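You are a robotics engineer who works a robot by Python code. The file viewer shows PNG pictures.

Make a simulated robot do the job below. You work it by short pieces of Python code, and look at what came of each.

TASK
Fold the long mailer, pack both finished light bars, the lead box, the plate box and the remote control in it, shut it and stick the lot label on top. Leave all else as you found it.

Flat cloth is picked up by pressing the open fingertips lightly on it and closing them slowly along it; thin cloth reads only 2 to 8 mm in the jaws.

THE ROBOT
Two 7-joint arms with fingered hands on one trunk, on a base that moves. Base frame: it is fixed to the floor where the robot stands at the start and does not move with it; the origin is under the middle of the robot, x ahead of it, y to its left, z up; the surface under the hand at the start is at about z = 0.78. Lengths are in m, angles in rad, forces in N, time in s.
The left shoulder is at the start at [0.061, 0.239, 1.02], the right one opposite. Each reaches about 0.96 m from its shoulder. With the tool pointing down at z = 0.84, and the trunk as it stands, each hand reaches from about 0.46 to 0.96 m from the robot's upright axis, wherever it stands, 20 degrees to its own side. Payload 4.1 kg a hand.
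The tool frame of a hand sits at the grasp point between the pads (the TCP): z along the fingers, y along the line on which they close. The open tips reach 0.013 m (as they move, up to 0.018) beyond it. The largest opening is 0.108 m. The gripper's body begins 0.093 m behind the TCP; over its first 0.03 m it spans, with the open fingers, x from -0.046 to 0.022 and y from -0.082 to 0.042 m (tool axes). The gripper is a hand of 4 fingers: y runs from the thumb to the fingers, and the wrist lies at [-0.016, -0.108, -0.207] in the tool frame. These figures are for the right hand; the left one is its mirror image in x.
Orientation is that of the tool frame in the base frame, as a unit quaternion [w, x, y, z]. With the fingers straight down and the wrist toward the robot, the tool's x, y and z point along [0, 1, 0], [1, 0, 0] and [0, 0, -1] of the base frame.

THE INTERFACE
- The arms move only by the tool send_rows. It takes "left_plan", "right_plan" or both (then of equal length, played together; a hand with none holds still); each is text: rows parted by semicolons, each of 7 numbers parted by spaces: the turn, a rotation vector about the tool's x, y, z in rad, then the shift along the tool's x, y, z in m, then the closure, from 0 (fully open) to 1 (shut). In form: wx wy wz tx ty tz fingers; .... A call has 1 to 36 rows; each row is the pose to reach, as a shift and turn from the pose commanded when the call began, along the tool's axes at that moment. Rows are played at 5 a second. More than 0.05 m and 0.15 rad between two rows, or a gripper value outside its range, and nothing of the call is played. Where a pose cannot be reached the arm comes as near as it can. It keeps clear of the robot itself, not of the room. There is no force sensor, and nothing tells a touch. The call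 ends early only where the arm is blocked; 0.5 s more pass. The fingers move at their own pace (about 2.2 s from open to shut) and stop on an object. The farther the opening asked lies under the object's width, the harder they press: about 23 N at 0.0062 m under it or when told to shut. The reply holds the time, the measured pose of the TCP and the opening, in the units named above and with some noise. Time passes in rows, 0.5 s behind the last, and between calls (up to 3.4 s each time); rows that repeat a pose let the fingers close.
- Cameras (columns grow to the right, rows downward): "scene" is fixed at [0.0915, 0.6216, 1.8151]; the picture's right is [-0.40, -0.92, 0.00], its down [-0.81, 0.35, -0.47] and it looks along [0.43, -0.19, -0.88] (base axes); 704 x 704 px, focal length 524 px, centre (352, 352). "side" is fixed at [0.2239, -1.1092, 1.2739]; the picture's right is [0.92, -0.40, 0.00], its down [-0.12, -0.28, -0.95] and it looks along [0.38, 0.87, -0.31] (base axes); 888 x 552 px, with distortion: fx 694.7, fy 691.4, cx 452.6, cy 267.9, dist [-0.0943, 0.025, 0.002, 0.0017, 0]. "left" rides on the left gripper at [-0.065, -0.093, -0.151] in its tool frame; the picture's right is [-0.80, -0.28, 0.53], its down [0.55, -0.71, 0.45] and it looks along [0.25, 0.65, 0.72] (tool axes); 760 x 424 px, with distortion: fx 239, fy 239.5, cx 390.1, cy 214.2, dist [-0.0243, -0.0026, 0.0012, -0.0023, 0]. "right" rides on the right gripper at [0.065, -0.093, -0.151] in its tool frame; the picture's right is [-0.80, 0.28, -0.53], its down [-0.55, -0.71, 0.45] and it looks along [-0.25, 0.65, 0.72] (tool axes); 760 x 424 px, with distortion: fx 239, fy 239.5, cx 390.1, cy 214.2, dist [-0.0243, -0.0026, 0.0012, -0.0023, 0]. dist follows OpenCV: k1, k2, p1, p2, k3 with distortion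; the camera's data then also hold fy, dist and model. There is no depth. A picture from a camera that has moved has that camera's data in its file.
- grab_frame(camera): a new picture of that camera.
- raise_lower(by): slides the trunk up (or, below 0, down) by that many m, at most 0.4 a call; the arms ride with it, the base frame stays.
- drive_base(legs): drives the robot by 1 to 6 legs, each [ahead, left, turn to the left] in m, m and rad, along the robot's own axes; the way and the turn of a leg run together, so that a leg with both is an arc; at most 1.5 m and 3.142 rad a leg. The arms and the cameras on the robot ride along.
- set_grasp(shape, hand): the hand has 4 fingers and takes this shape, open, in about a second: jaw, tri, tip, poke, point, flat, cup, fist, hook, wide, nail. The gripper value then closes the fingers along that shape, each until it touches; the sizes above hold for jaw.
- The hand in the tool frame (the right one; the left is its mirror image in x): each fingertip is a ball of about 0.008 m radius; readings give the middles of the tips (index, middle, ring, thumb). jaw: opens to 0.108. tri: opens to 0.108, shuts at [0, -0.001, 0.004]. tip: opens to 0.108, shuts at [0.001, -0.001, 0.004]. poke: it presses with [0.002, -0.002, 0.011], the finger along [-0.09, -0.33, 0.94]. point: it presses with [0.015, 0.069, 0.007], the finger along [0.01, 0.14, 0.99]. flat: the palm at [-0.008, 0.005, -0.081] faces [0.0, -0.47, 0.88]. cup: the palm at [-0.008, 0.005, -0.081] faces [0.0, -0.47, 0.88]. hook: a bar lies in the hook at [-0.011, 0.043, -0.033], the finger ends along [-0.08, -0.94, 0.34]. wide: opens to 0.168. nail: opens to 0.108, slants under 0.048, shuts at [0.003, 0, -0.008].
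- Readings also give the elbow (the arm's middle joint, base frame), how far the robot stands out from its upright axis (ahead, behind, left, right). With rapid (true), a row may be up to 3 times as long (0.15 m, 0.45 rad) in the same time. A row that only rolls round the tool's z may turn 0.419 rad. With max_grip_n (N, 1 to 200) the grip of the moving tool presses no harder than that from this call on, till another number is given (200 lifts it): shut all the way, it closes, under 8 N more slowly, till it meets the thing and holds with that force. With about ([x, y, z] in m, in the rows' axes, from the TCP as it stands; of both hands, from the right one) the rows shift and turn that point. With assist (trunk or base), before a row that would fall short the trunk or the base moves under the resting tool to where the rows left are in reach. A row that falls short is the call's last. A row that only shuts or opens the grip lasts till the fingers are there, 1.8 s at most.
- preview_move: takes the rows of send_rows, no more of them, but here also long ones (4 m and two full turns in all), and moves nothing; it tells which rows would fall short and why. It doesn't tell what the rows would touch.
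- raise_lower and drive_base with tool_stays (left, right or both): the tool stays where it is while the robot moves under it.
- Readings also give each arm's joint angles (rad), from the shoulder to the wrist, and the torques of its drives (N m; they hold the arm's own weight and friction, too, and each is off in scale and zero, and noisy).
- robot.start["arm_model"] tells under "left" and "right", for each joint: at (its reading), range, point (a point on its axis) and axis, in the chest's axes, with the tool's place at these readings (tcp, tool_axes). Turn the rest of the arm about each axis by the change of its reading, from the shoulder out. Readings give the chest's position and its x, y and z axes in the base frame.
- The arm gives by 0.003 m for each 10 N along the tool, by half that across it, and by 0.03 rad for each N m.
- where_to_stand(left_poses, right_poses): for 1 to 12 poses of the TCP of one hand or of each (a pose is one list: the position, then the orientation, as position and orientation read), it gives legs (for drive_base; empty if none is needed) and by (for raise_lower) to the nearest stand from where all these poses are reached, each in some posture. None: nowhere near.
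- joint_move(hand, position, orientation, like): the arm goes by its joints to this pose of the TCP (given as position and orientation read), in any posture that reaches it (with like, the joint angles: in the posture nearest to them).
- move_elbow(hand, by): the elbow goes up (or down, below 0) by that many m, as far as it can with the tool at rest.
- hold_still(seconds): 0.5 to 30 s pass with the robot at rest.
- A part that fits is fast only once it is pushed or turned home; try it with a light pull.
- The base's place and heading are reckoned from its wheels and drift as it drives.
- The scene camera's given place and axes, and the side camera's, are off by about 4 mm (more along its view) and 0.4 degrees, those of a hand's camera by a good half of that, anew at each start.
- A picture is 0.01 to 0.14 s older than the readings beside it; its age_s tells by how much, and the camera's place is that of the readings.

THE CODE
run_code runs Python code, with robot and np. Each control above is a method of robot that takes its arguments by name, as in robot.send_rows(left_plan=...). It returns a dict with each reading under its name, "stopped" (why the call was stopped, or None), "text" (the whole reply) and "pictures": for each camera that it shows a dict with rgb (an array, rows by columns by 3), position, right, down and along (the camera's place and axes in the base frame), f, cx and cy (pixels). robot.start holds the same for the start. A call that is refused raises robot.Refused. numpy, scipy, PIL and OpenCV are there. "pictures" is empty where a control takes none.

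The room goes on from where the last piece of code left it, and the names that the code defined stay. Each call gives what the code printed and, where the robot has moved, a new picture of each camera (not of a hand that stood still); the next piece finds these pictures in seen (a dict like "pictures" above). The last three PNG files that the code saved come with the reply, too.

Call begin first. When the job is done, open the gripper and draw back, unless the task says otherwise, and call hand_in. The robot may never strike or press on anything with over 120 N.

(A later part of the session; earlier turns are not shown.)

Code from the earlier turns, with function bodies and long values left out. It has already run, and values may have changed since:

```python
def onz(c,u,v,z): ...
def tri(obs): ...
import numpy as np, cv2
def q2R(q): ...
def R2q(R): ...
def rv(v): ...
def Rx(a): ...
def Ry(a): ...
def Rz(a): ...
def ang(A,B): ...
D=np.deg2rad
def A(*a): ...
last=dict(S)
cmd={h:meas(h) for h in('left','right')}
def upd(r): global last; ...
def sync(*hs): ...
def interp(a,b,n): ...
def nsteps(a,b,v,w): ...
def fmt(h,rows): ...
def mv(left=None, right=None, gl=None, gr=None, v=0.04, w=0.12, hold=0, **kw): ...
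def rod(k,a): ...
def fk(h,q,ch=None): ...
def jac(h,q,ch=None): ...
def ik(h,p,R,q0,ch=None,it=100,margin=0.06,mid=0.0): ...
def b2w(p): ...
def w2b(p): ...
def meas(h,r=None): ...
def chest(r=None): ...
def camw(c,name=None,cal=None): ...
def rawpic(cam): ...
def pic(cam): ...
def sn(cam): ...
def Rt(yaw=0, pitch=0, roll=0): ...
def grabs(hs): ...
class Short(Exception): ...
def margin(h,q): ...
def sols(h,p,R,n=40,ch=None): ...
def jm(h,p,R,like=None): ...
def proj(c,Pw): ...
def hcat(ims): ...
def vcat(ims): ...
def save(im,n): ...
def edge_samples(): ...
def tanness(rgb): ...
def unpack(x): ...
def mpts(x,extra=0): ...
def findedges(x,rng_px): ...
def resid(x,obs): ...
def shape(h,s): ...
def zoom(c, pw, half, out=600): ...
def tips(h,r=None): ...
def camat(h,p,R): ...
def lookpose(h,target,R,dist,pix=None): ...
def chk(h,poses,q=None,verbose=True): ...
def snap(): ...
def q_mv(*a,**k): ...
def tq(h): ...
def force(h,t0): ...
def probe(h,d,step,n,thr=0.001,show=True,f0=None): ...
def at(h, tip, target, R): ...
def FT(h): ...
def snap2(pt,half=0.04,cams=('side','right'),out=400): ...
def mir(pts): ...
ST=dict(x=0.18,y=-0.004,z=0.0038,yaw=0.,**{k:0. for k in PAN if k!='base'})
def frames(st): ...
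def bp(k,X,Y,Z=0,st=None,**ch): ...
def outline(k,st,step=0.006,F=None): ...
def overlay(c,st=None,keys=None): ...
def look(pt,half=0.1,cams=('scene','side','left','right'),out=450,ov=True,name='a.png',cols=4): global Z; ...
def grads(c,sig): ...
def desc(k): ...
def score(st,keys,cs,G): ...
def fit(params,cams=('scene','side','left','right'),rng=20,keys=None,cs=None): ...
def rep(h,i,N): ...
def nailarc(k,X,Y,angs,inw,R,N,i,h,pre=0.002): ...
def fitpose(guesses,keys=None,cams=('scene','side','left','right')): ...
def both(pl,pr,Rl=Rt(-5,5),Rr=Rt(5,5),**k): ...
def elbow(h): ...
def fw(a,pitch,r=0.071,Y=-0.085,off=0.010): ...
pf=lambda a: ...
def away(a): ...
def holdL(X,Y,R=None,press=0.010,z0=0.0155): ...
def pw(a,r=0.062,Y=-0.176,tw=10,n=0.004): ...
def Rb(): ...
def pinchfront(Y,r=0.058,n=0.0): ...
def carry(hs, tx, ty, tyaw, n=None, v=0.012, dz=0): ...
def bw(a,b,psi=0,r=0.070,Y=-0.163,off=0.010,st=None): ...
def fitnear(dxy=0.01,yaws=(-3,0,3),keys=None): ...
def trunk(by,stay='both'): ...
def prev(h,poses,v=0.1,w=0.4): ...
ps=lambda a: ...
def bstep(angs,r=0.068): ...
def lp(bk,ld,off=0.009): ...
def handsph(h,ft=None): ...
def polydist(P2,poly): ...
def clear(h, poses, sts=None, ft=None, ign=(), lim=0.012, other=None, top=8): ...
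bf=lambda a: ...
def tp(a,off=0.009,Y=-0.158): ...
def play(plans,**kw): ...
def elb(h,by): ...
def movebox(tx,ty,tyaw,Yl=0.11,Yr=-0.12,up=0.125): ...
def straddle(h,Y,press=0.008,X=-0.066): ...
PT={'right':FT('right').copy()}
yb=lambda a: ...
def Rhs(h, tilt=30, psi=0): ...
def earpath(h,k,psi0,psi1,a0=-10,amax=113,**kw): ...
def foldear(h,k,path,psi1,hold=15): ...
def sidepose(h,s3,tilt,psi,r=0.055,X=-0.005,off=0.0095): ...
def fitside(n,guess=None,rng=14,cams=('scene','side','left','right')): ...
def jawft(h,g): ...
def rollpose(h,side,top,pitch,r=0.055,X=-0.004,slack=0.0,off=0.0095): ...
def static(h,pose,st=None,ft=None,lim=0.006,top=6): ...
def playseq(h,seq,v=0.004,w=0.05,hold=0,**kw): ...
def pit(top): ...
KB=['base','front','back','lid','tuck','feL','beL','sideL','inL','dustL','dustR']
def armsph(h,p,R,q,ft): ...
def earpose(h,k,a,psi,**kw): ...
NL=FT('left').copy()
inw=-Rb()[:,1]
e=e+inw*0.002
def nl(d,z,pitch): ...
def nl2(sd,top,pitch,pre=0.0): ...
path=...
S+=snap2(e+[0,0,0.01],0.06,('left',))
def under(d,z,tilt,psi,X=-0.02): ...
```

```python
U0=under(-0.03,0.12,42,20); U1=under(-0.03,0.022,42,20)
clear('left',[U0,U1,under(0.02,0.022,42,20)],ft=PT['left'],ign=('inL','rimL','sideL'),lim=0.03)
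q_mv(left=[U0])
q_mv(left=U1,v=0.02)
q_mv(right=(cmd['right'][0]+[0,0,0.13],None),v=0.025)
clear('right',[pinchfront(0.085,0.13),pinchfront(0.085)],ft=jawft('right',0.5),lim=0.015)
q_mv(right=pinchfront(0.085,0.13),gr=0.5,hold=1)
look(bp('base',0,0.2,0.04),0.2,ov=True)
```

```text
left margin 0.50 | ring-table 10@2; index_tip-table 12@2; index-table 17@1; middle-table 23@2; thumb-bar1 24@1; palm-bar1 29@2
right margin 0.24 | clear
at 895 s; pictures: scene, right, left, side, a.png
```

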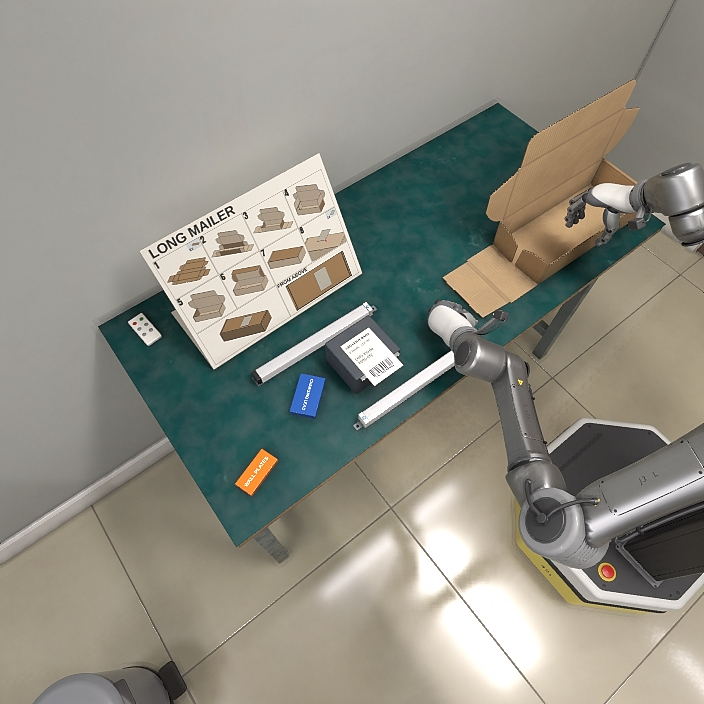

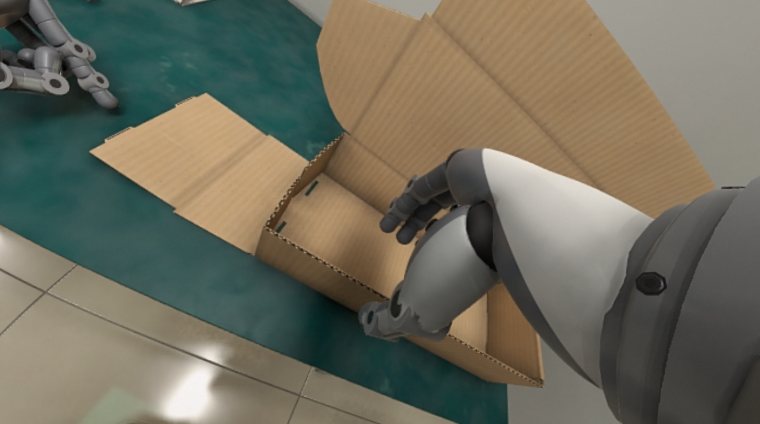

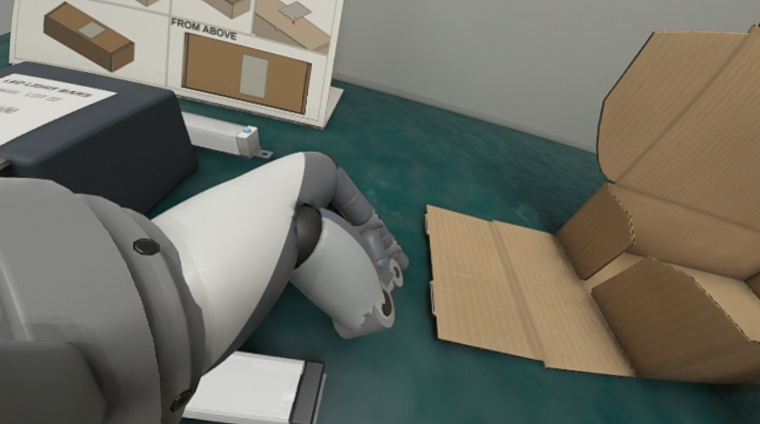

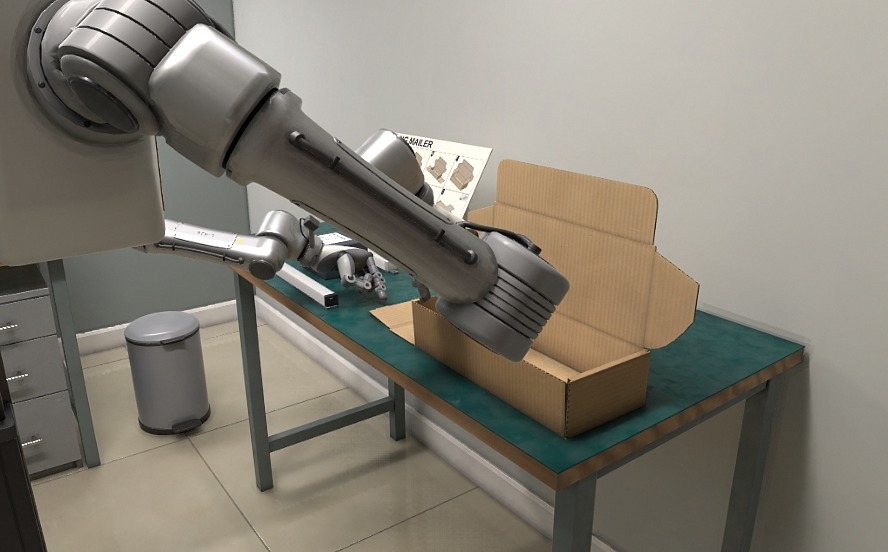

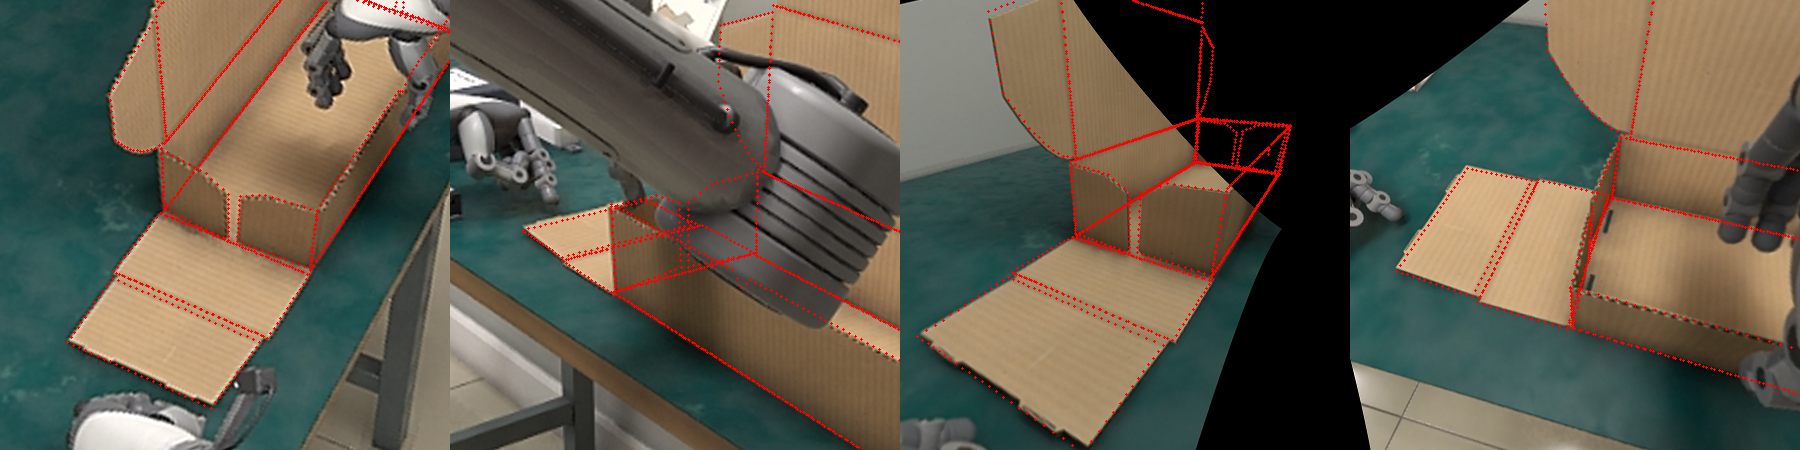

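```python
for a in (0,10,20,30): print(a, static('left',cmd['left'],{'sideL':a},PT['left'],lim=0.025), '||', static('left',under(0.02,0.022,42,20),{'sideL':a},PT['left'],lim=0.015))
q_mv(right=pinchfront(0.085),v=0.015)
q_mv(gr=1.0,hold=1,max_grip_n=20)
print(last['right_finger_gap'])
PR0=cmd['right']
def tipbox(a,b):
    c=bp('base',0.076,-0.1845); Rr=rod(Rb()[:,0],D(a))@rod(Rb()[:,1],D(b))
    return (c+Rr@(PR0[0]-c),Rr@PR0[1])
q_mv(right=[tipbox(2.5,1.5),tipbox(5,3)],v=0.005,hold=2)
print(cmd['right'][0]-PR0[0], meas('right')[0]-cmd['right'][0])
look(bp('base',0,0.3,0.04),0.12,ov=False)
```

```text
0 ring-table 10; index_tip-table 12; index-table 17; middle-table 23; thumb-bar1 24 || ring-table 10; index_tip-inL 11; index_tip-table 12
10 ring-table 10; index_tip-table 12; index-table 17; middle-table 23; thumb-bar1 24; index_tip-inL 24 || index-inL -9; index_tip-inL -3; middle-inL 5; thumb-inL 9; ring-table 10; index_tip-table 12
20 ring-table 10; index_tip-table 12; index-table 17; middle-table 23; thumb-bar1 24 || thumb-inL -5; thumb_tip-inL 9; ring-table 10; index-inL 11; index_tip-table 12; thumbbase-inL 15
30 ring-table 10; index_tip-table 12; index-table 17; middle-table 23; thumb-bar1 24 || ring-table 10; index_tip-table 12
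0.0
[ 0.003  -0.0069  0.0313] [0.0005 0.0004 0.001 ]
at 902 s; pictures: scene, right, side, a.png
```

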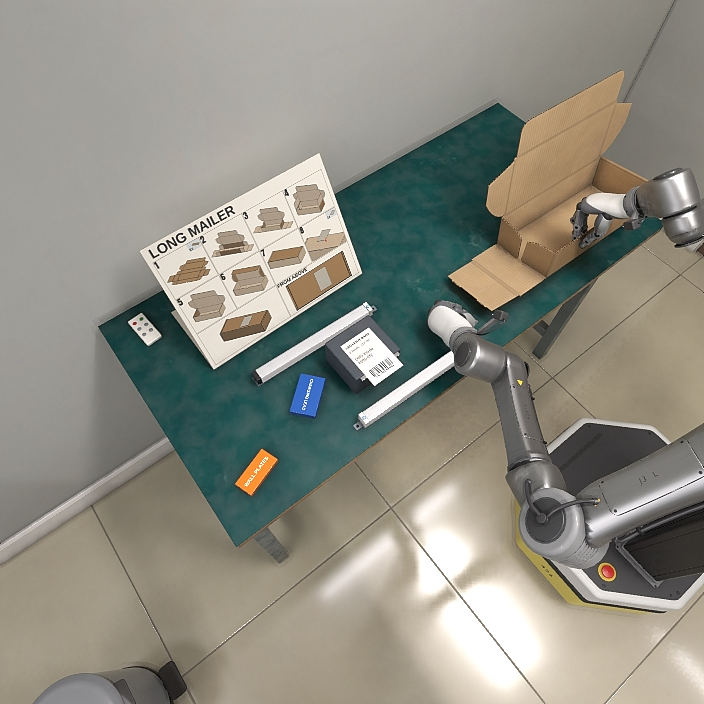

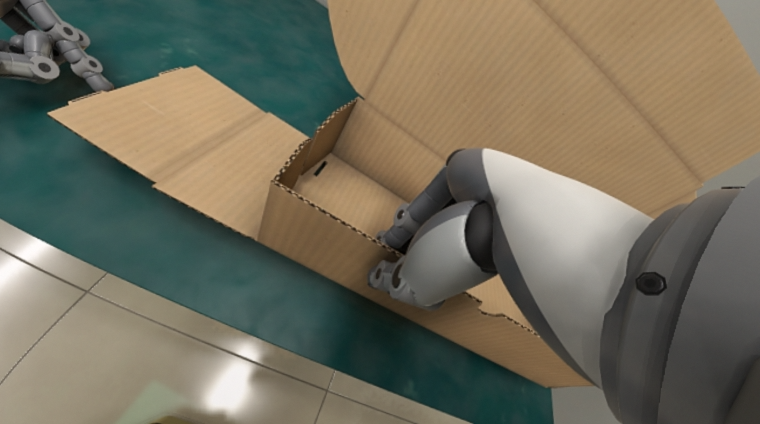

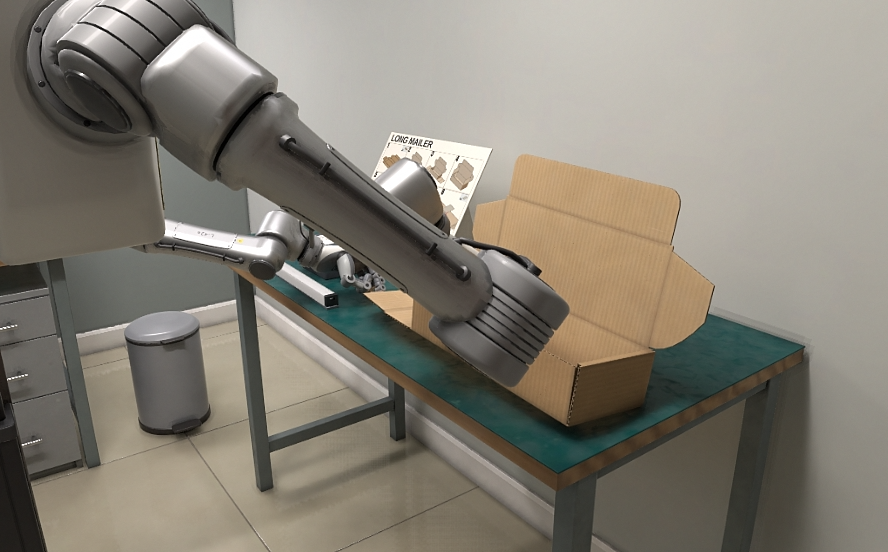

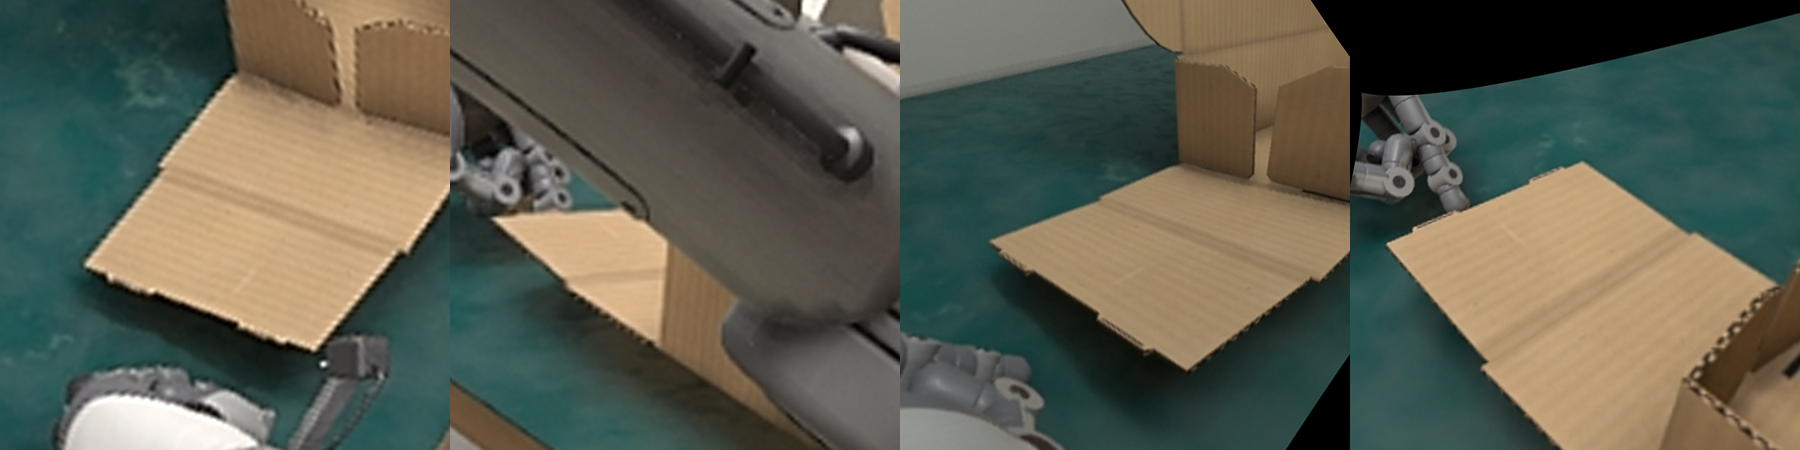

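```python
try:
    print(tri([(Z['scene'],(320,350)),(Z['left'],(288,369)),(Z['right'],(37,244)),(Z['side'],(45,217))]))
    print(tri([(Z['scene'],(87,266)),(Z['left'],(92,241)),(Z['right'],(233,162))]))
except Exception as ex: print(ex)
print(tips('left'))
```

```text
not enough values to unpack (expected 3, got 2)
[[0.1331 0.2342 0.0184]
 [0.1129 0.2784 0.0446]
 [0.104  0.2945 0.039 ]
 [0.1175 0.2633 0.052 ]]
at 902 s; pictures: none, as the robot has not moved
```

```python
print(tri([(Z['scene'],320,350),(Z['left'],288,369),(Z['right'],37,244),(Z['side'],45,217)]))
print(tri([(Z['scene'],87,266),(Z['left'],92,241),(Z['right'],233,162)]))
```

```text
(array([0.0678, 0.1996, 0.0499]), [np.float64(0.002271747171828925), np.float64(0.0004913097906319134), np.float64(0.0012652877361069624), np.float64(0.0011834320518526614)])
(array([0.2069, 0.1999, 0.0296]), [np.float64(0.00104296800262092), np.float64(0.0005805128858813736), np.float64(0.001365105518563776)])
at 902 s; pictures: none, as the robot has not moved
```

```python
q_mv(right=[tipbox(6.5,3)],v=0.005,hold=1)
q_mv(left=under(0.022,0.022,42,18,X=-0.02),v=0.008,hold=1)
print(tips('left')[0],FT('left')[0])
look(bp('base',0,0.33,0.04),0.09,ov=False)
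SEQ=[((8,5,5),42,16),((15,9,9),40,12),((25,12,12),38,8),((40,14,14),34,4),((60,15,15),30,0),((77,12,12),30,0),((90,15,15),34,0),((91,25,25),44,0),((91,35,35),52,-8),((91,45,45),60,-20),((91,55,55),68,-30),((92,65,65),88,-40)]
PS=[sidepose('left',s,t,p,X=-0.014,r=0.06) for s,t,p in SEQ]
for (s,t,p),(po,st) in zip(SEQ,PS): print(s,t,p,np.round(po[0],3),static('left',po,st,PT['left'],lim=0.012))
clear('left',[p for p,_ in PS],[s for _,s in PS],ft=PT['left'],ign=('inL',),lim=0.03,other=(bp('base',-0.066,-0.04,0.006),Rt(ST['yaw'],-3)))
```

```text
[0.13   0.1827 0.0218] [-0.0023  0.0013  0.0027]
(8, 5, 5) 42 16 [0.137 0.187 0.025] index-inL -8; index_tip-inL 0; thumb-inL 2; middle-inL 7
(15, 9, 9) 40 12 [0.137 0.18  0.051] index-inL -3; thumb-inL -0; index_tip-inL 0
(25, 12, 12) 38 8 [0.136 0.166 0.081] index_tip-inL 0; index-inL 1; thumb-inL 6
(40, 14, 14) 34 4 [0.136 0.137 0.113] index_tip-inL 0; index-inL 3
(60, 15, 15) 30 0 [0.134 0.092 0.141] index_tip-inL 0; index-inL 5
(77, 12, 12) 30 0 [0.133 0.056 0.151] index_tip-inL 0; index-inL 6
(90, 15, 15) 34 0 [0.131 0.015 0.149] index_tip-inL 0; index-inL 7
(91, 25, 25) 44 0 [ 0.131 -0.006  0.138] index_tip-inL 0; index-inL 7
(91, 35, 35) 52 -8 [ 0.131 -0.021  0.122] index_tip-inL 0; index-inL 7
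(91, 45, 45) 60 -20 [ 0.131 -0.029  0.101] index_tip-inL 1; index-inL 7
(91, 55, 55) 68 -30 [ 0.132 -0.029  0.08 ] index_tip-inL 0; ring-inL 6; index-inL 7
(92, 65, 65) 88 -40 [ 0.132 -0.024  0.059] index_tip-inL 0; index-inL 8; ring-inL 9
left margin 0.54 | ring-table 13@0; index_tip-table 15@0; thumb-rimL 17@11; ring-rimL 18@10; index-table 20@0; ring-lid 21@10; ring-dustL 22@10; thumb-front 23@11
at 906 s; pictures: scene, right, left, side, a.png
```

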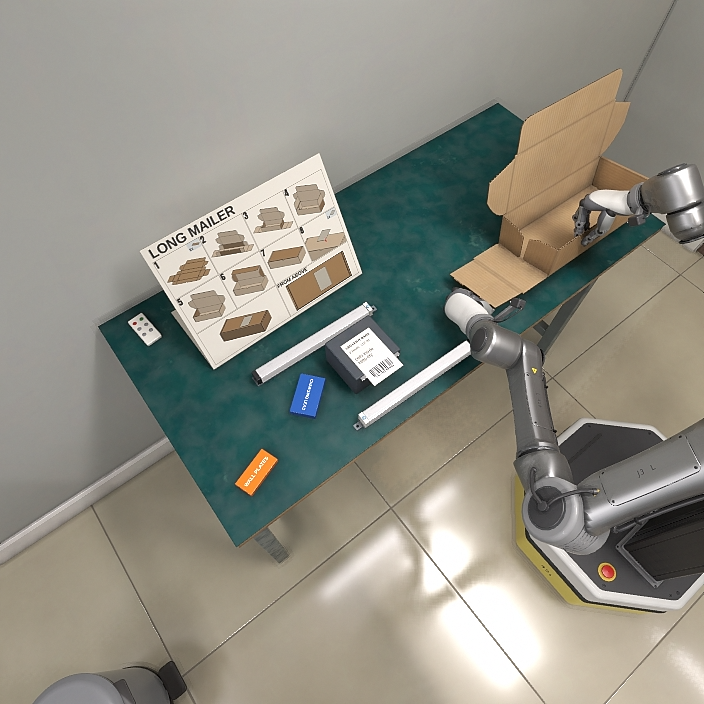

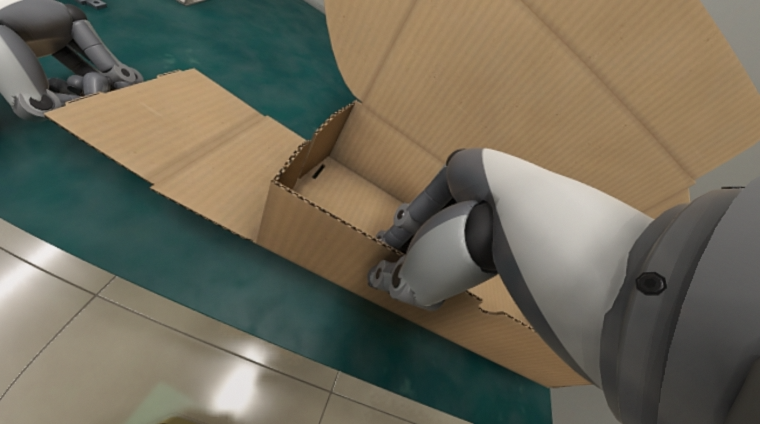

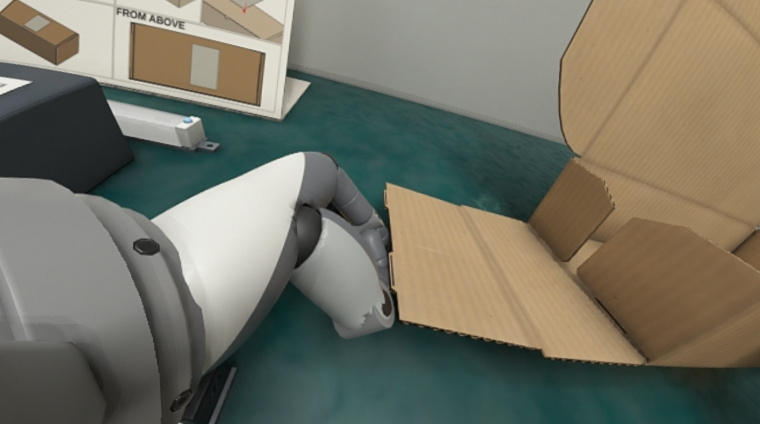

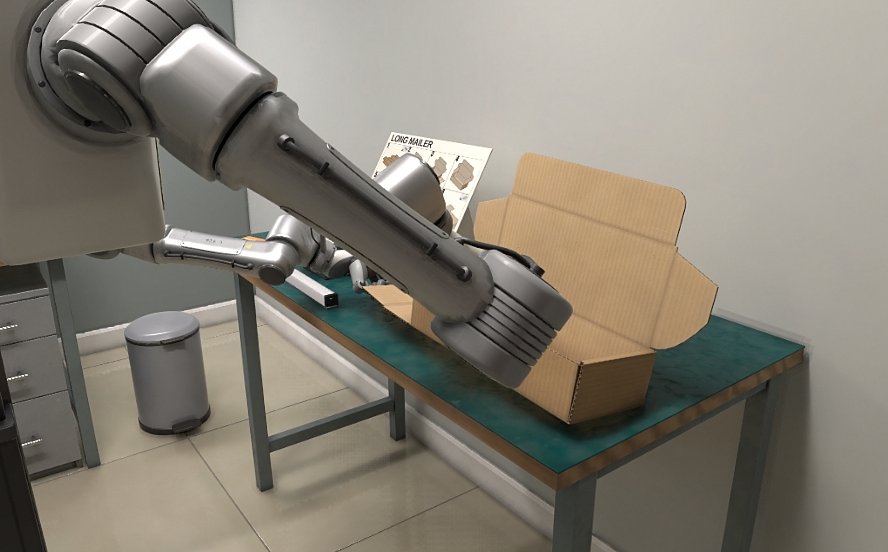

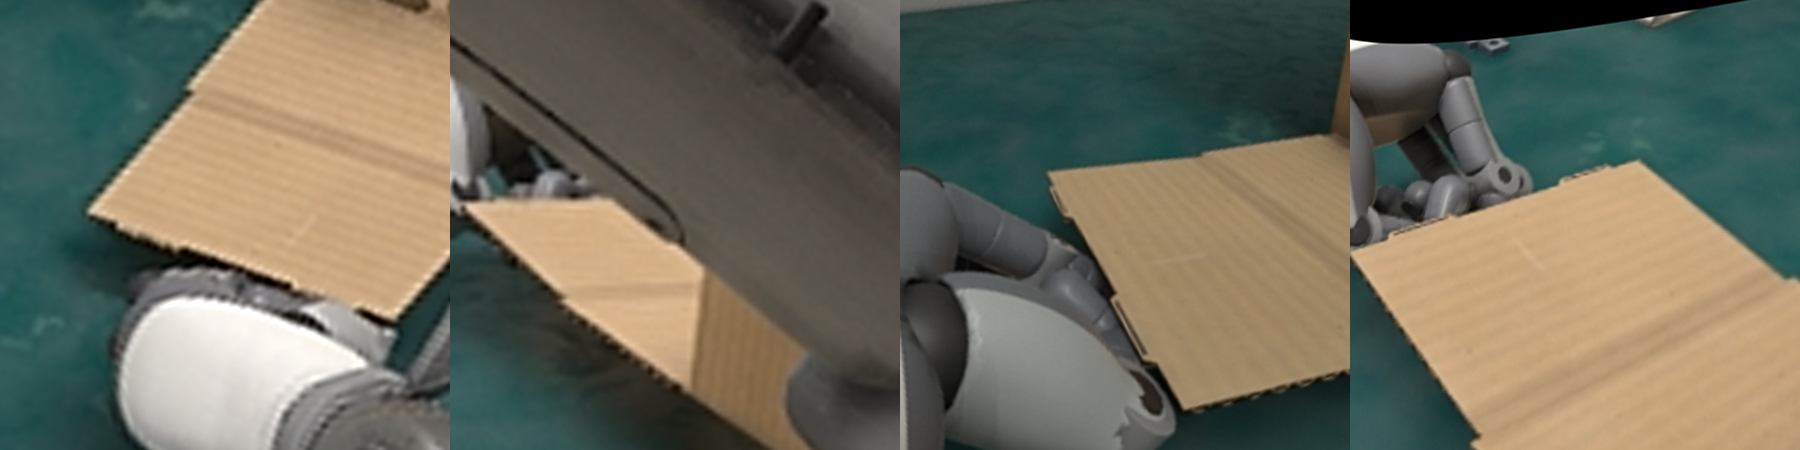

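```python
q_mv(left=[PS[1][0]],v=0.005)
q_mv(left=[PS[2][0]],right=[(PR0[0]+[0,0,-0.001],PR0[1])],v=0.005,hold=1)
ST.update(PS[2][1]); print(FT('left')[0])
look(bp('base',0,0.26,0.05),0.14,ov=True)
```

```text
[-0.0016 -0.0006  0.003 ]
at 910 s; pictures: scene, right, left, side, a.png
```

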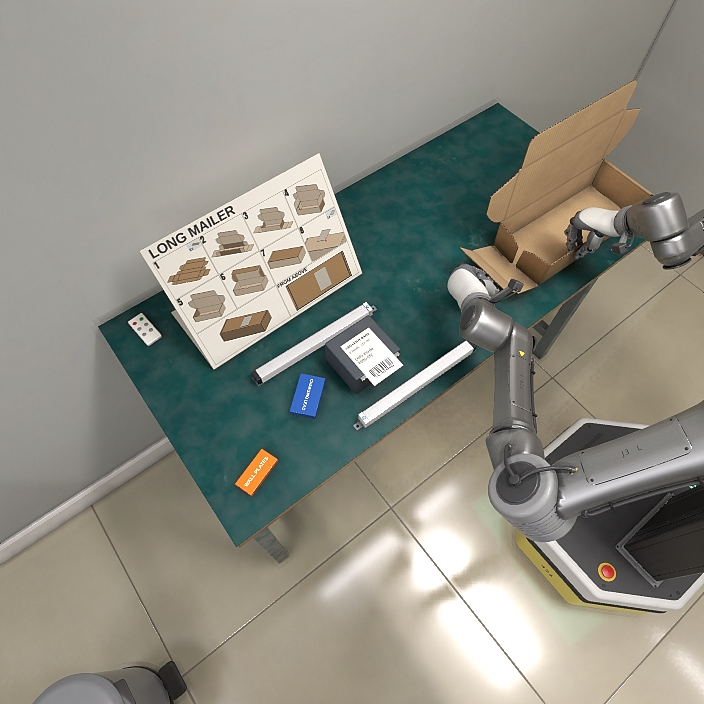

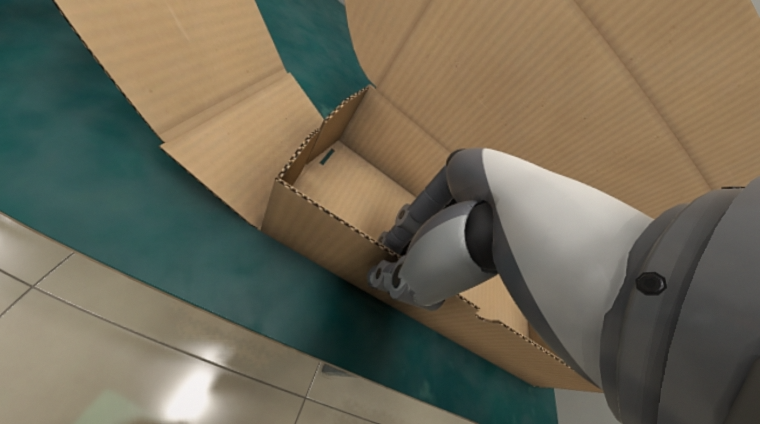

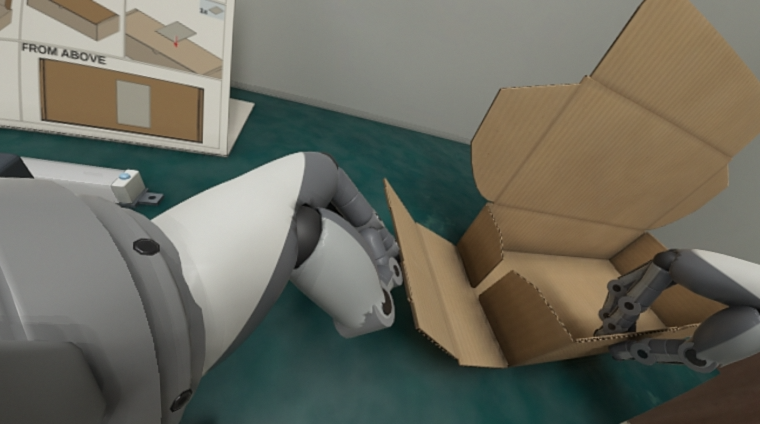

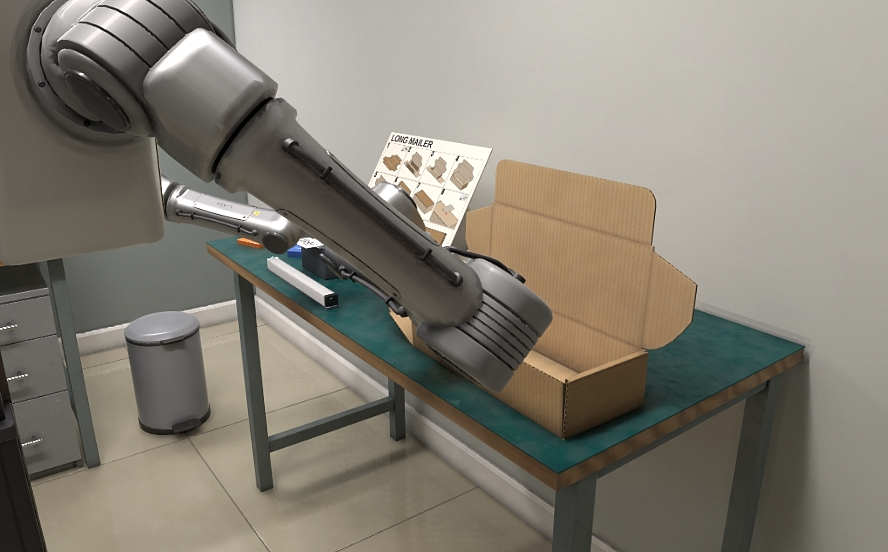

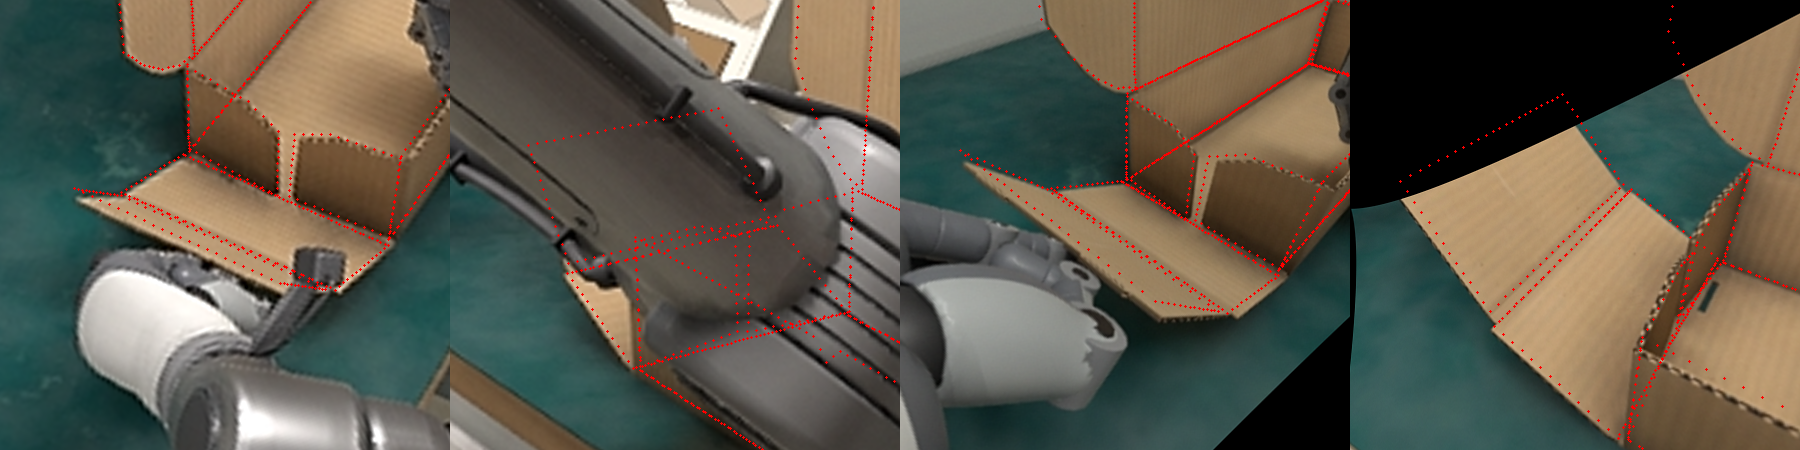

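```python
clear('left',[p for p,_ in PS[3:7]],[s for _,s in PS[3:7]],ft=PT['left'],ign=('inL',),lim=0.04)
q_mv(left=[p for p,_ in PS[3:6]],v=0.008,hold=1)
ST.update(PS[5][1]); print(FT('left')[0])
upd(robot.hold_still(seconds=15))
look(bp('base',0,0.2,0.07),0.14,ov=True)
```

```text
left margin 0.56 | clear
[-0.0016  0.0016  0.0027]
at 929 s; pictures: scene, left, side, a.png
```

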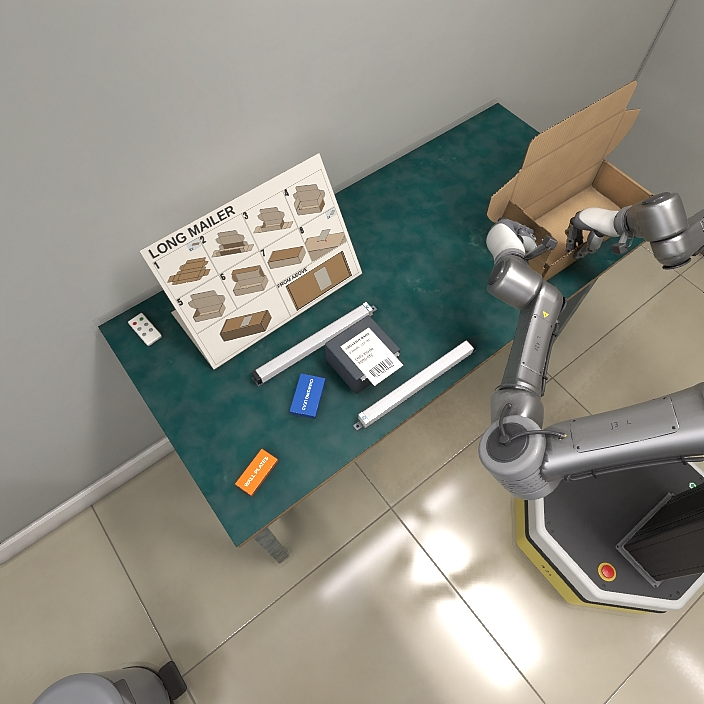

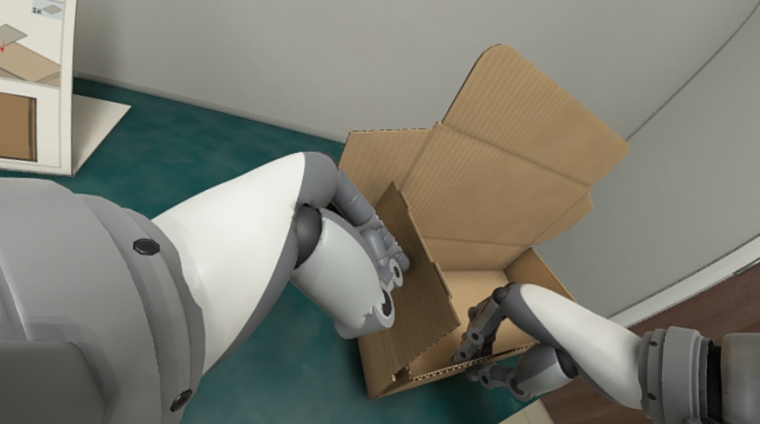

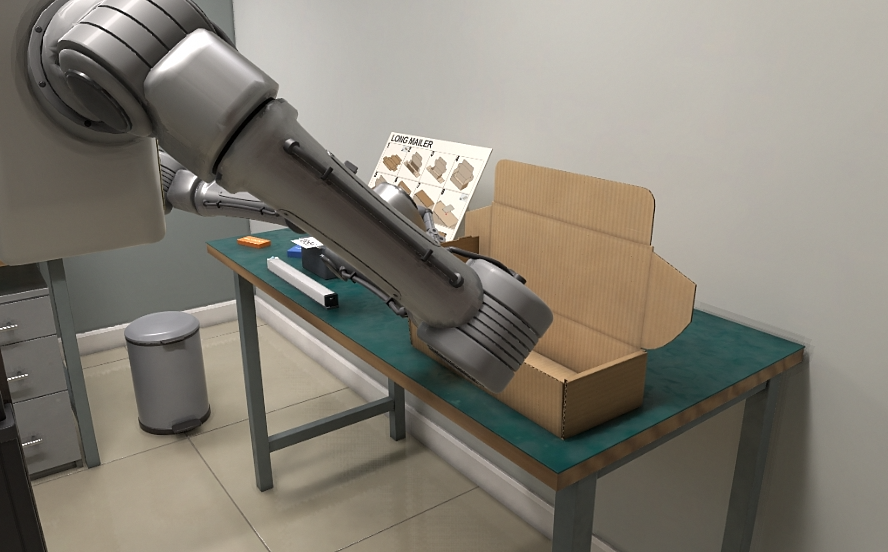

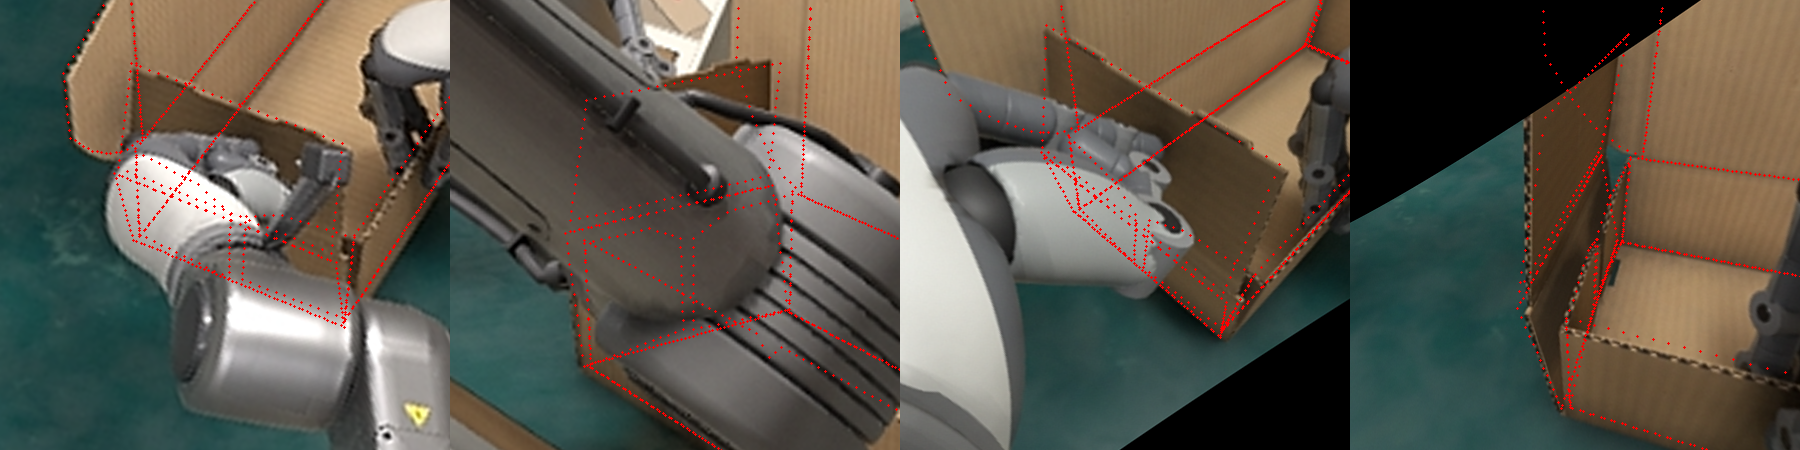

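```python
p_,s_=sidepose('left',(52,10,10),32,2,X=-0.014,r=0.06)
q_mv(left=p_,v=0.008); ST.update(s_)
q_mv(gr=0.45,hold=1)
q_mv(right=(cmd['right'][0]+[0,0,0.07],None))
KB2=['base','front','back','lid','tuck','feL','beL','dustL','dustR','sideR']
fitnear(0.004,(-1.5,0,1.5),KB2)
straddle('right',-0.04)
fitnear(0.002,(-0.5,0,0.5),KB2); fitside('L'); fit(['front'],rng=6); fit(['back'],rng=6); fit(['feL'],rng=10); fit(['beL'],rng=10)
look(bp('base',0,0.2,0.07),0.14,ov=True)
```

```text
{'x': 0.1342, 'y': -0.1464, 'yaw': -1.1}
hold err [ 4.1 -0.7 10.1] [13.3 13.5 16.3 18. ]
{'x': 0.1346, 'y': -0.1477, 'yaw': -1.0}
side 54 top 15.0
{'front': 87.0}
{'back': 90.0}
{'feL': 82.0}
{'beL': 87.0}
at 939 s; pictures: scene, right, left, side, a.png
```

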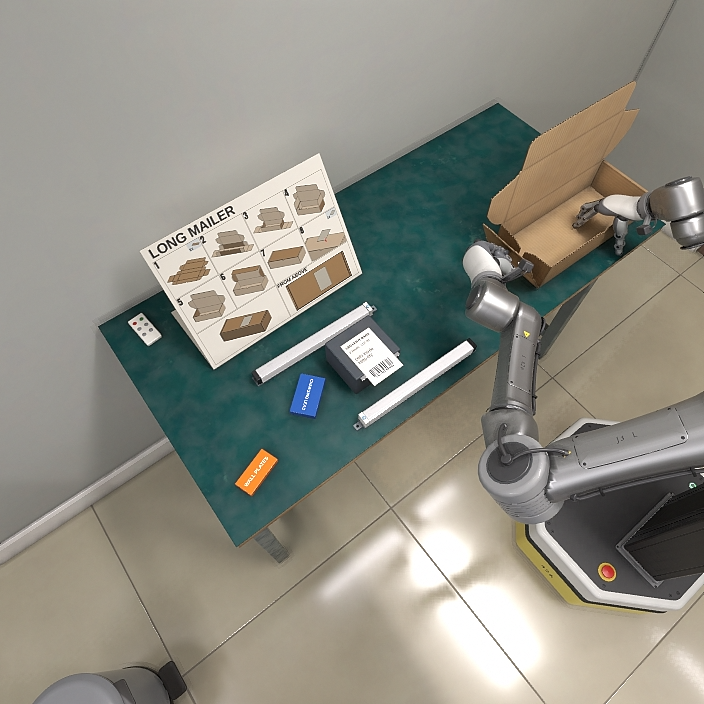

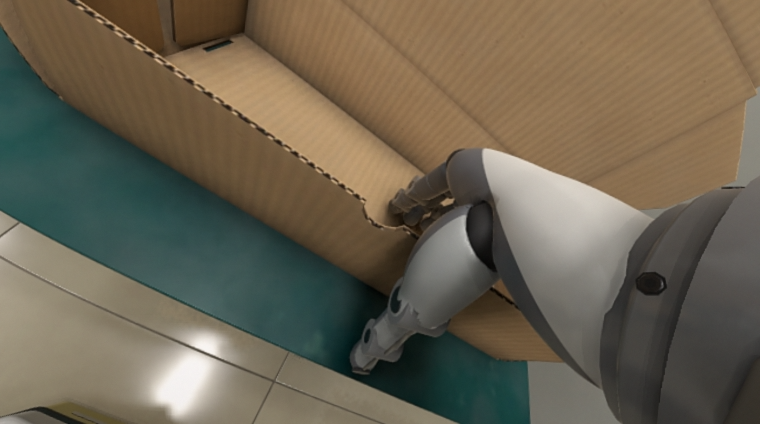

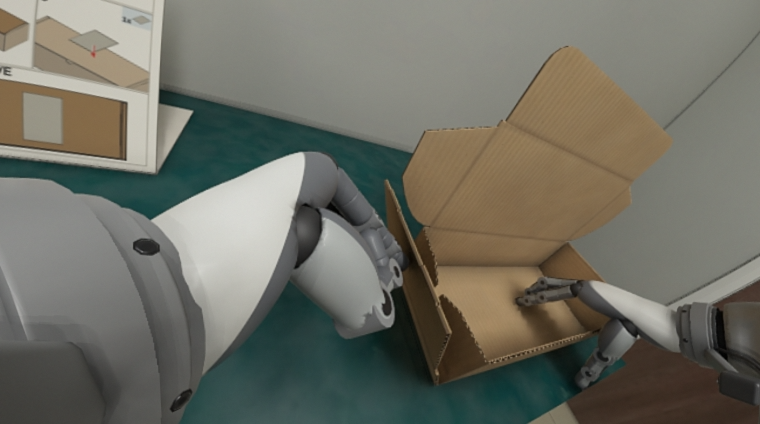

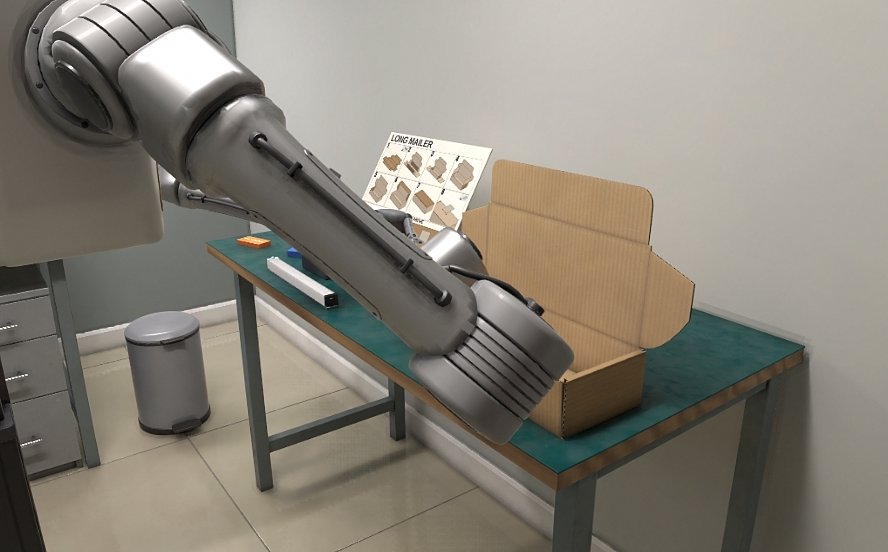

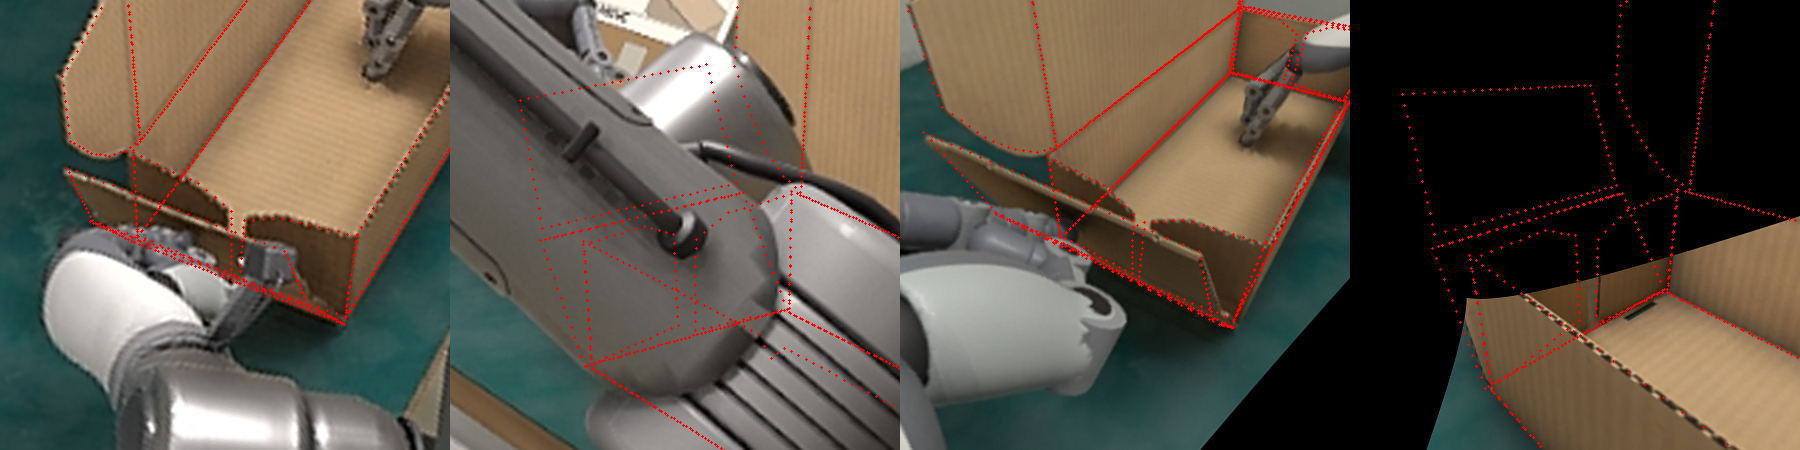

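```python
PS=[sidepose('left',s,t,p,X=-0.012,r=0.06) for s,t,p in SEQ]
clear('left',[p for p,_ in PS[4:]],[s for _,s in PS[4:]],ft=PT['left'],ign=('inL',),lim=0.02)
q_mv(left=[p for p,_ in PS[4:7]],v=0.008)
q_mv(left=[p for p,_ in PS[7:9]],v=0.005,w=0.06,hold=1); ST.update(PS[8][1])
print(FT('left')[0], meas('left')[0]-cmd['left'][0])
look(bp('base',0,0.15,0.08),0.11,ov=False)
```

```text
left margin 0.53 | thumb-rimL 17@7; ring-rimL 18@6; ring-lid 19@6
[-0.0009  0.003   0.0043] [-0.0009  0.0002  0.0016]
at 946 s; pictures: scene, left, side, a.png
```

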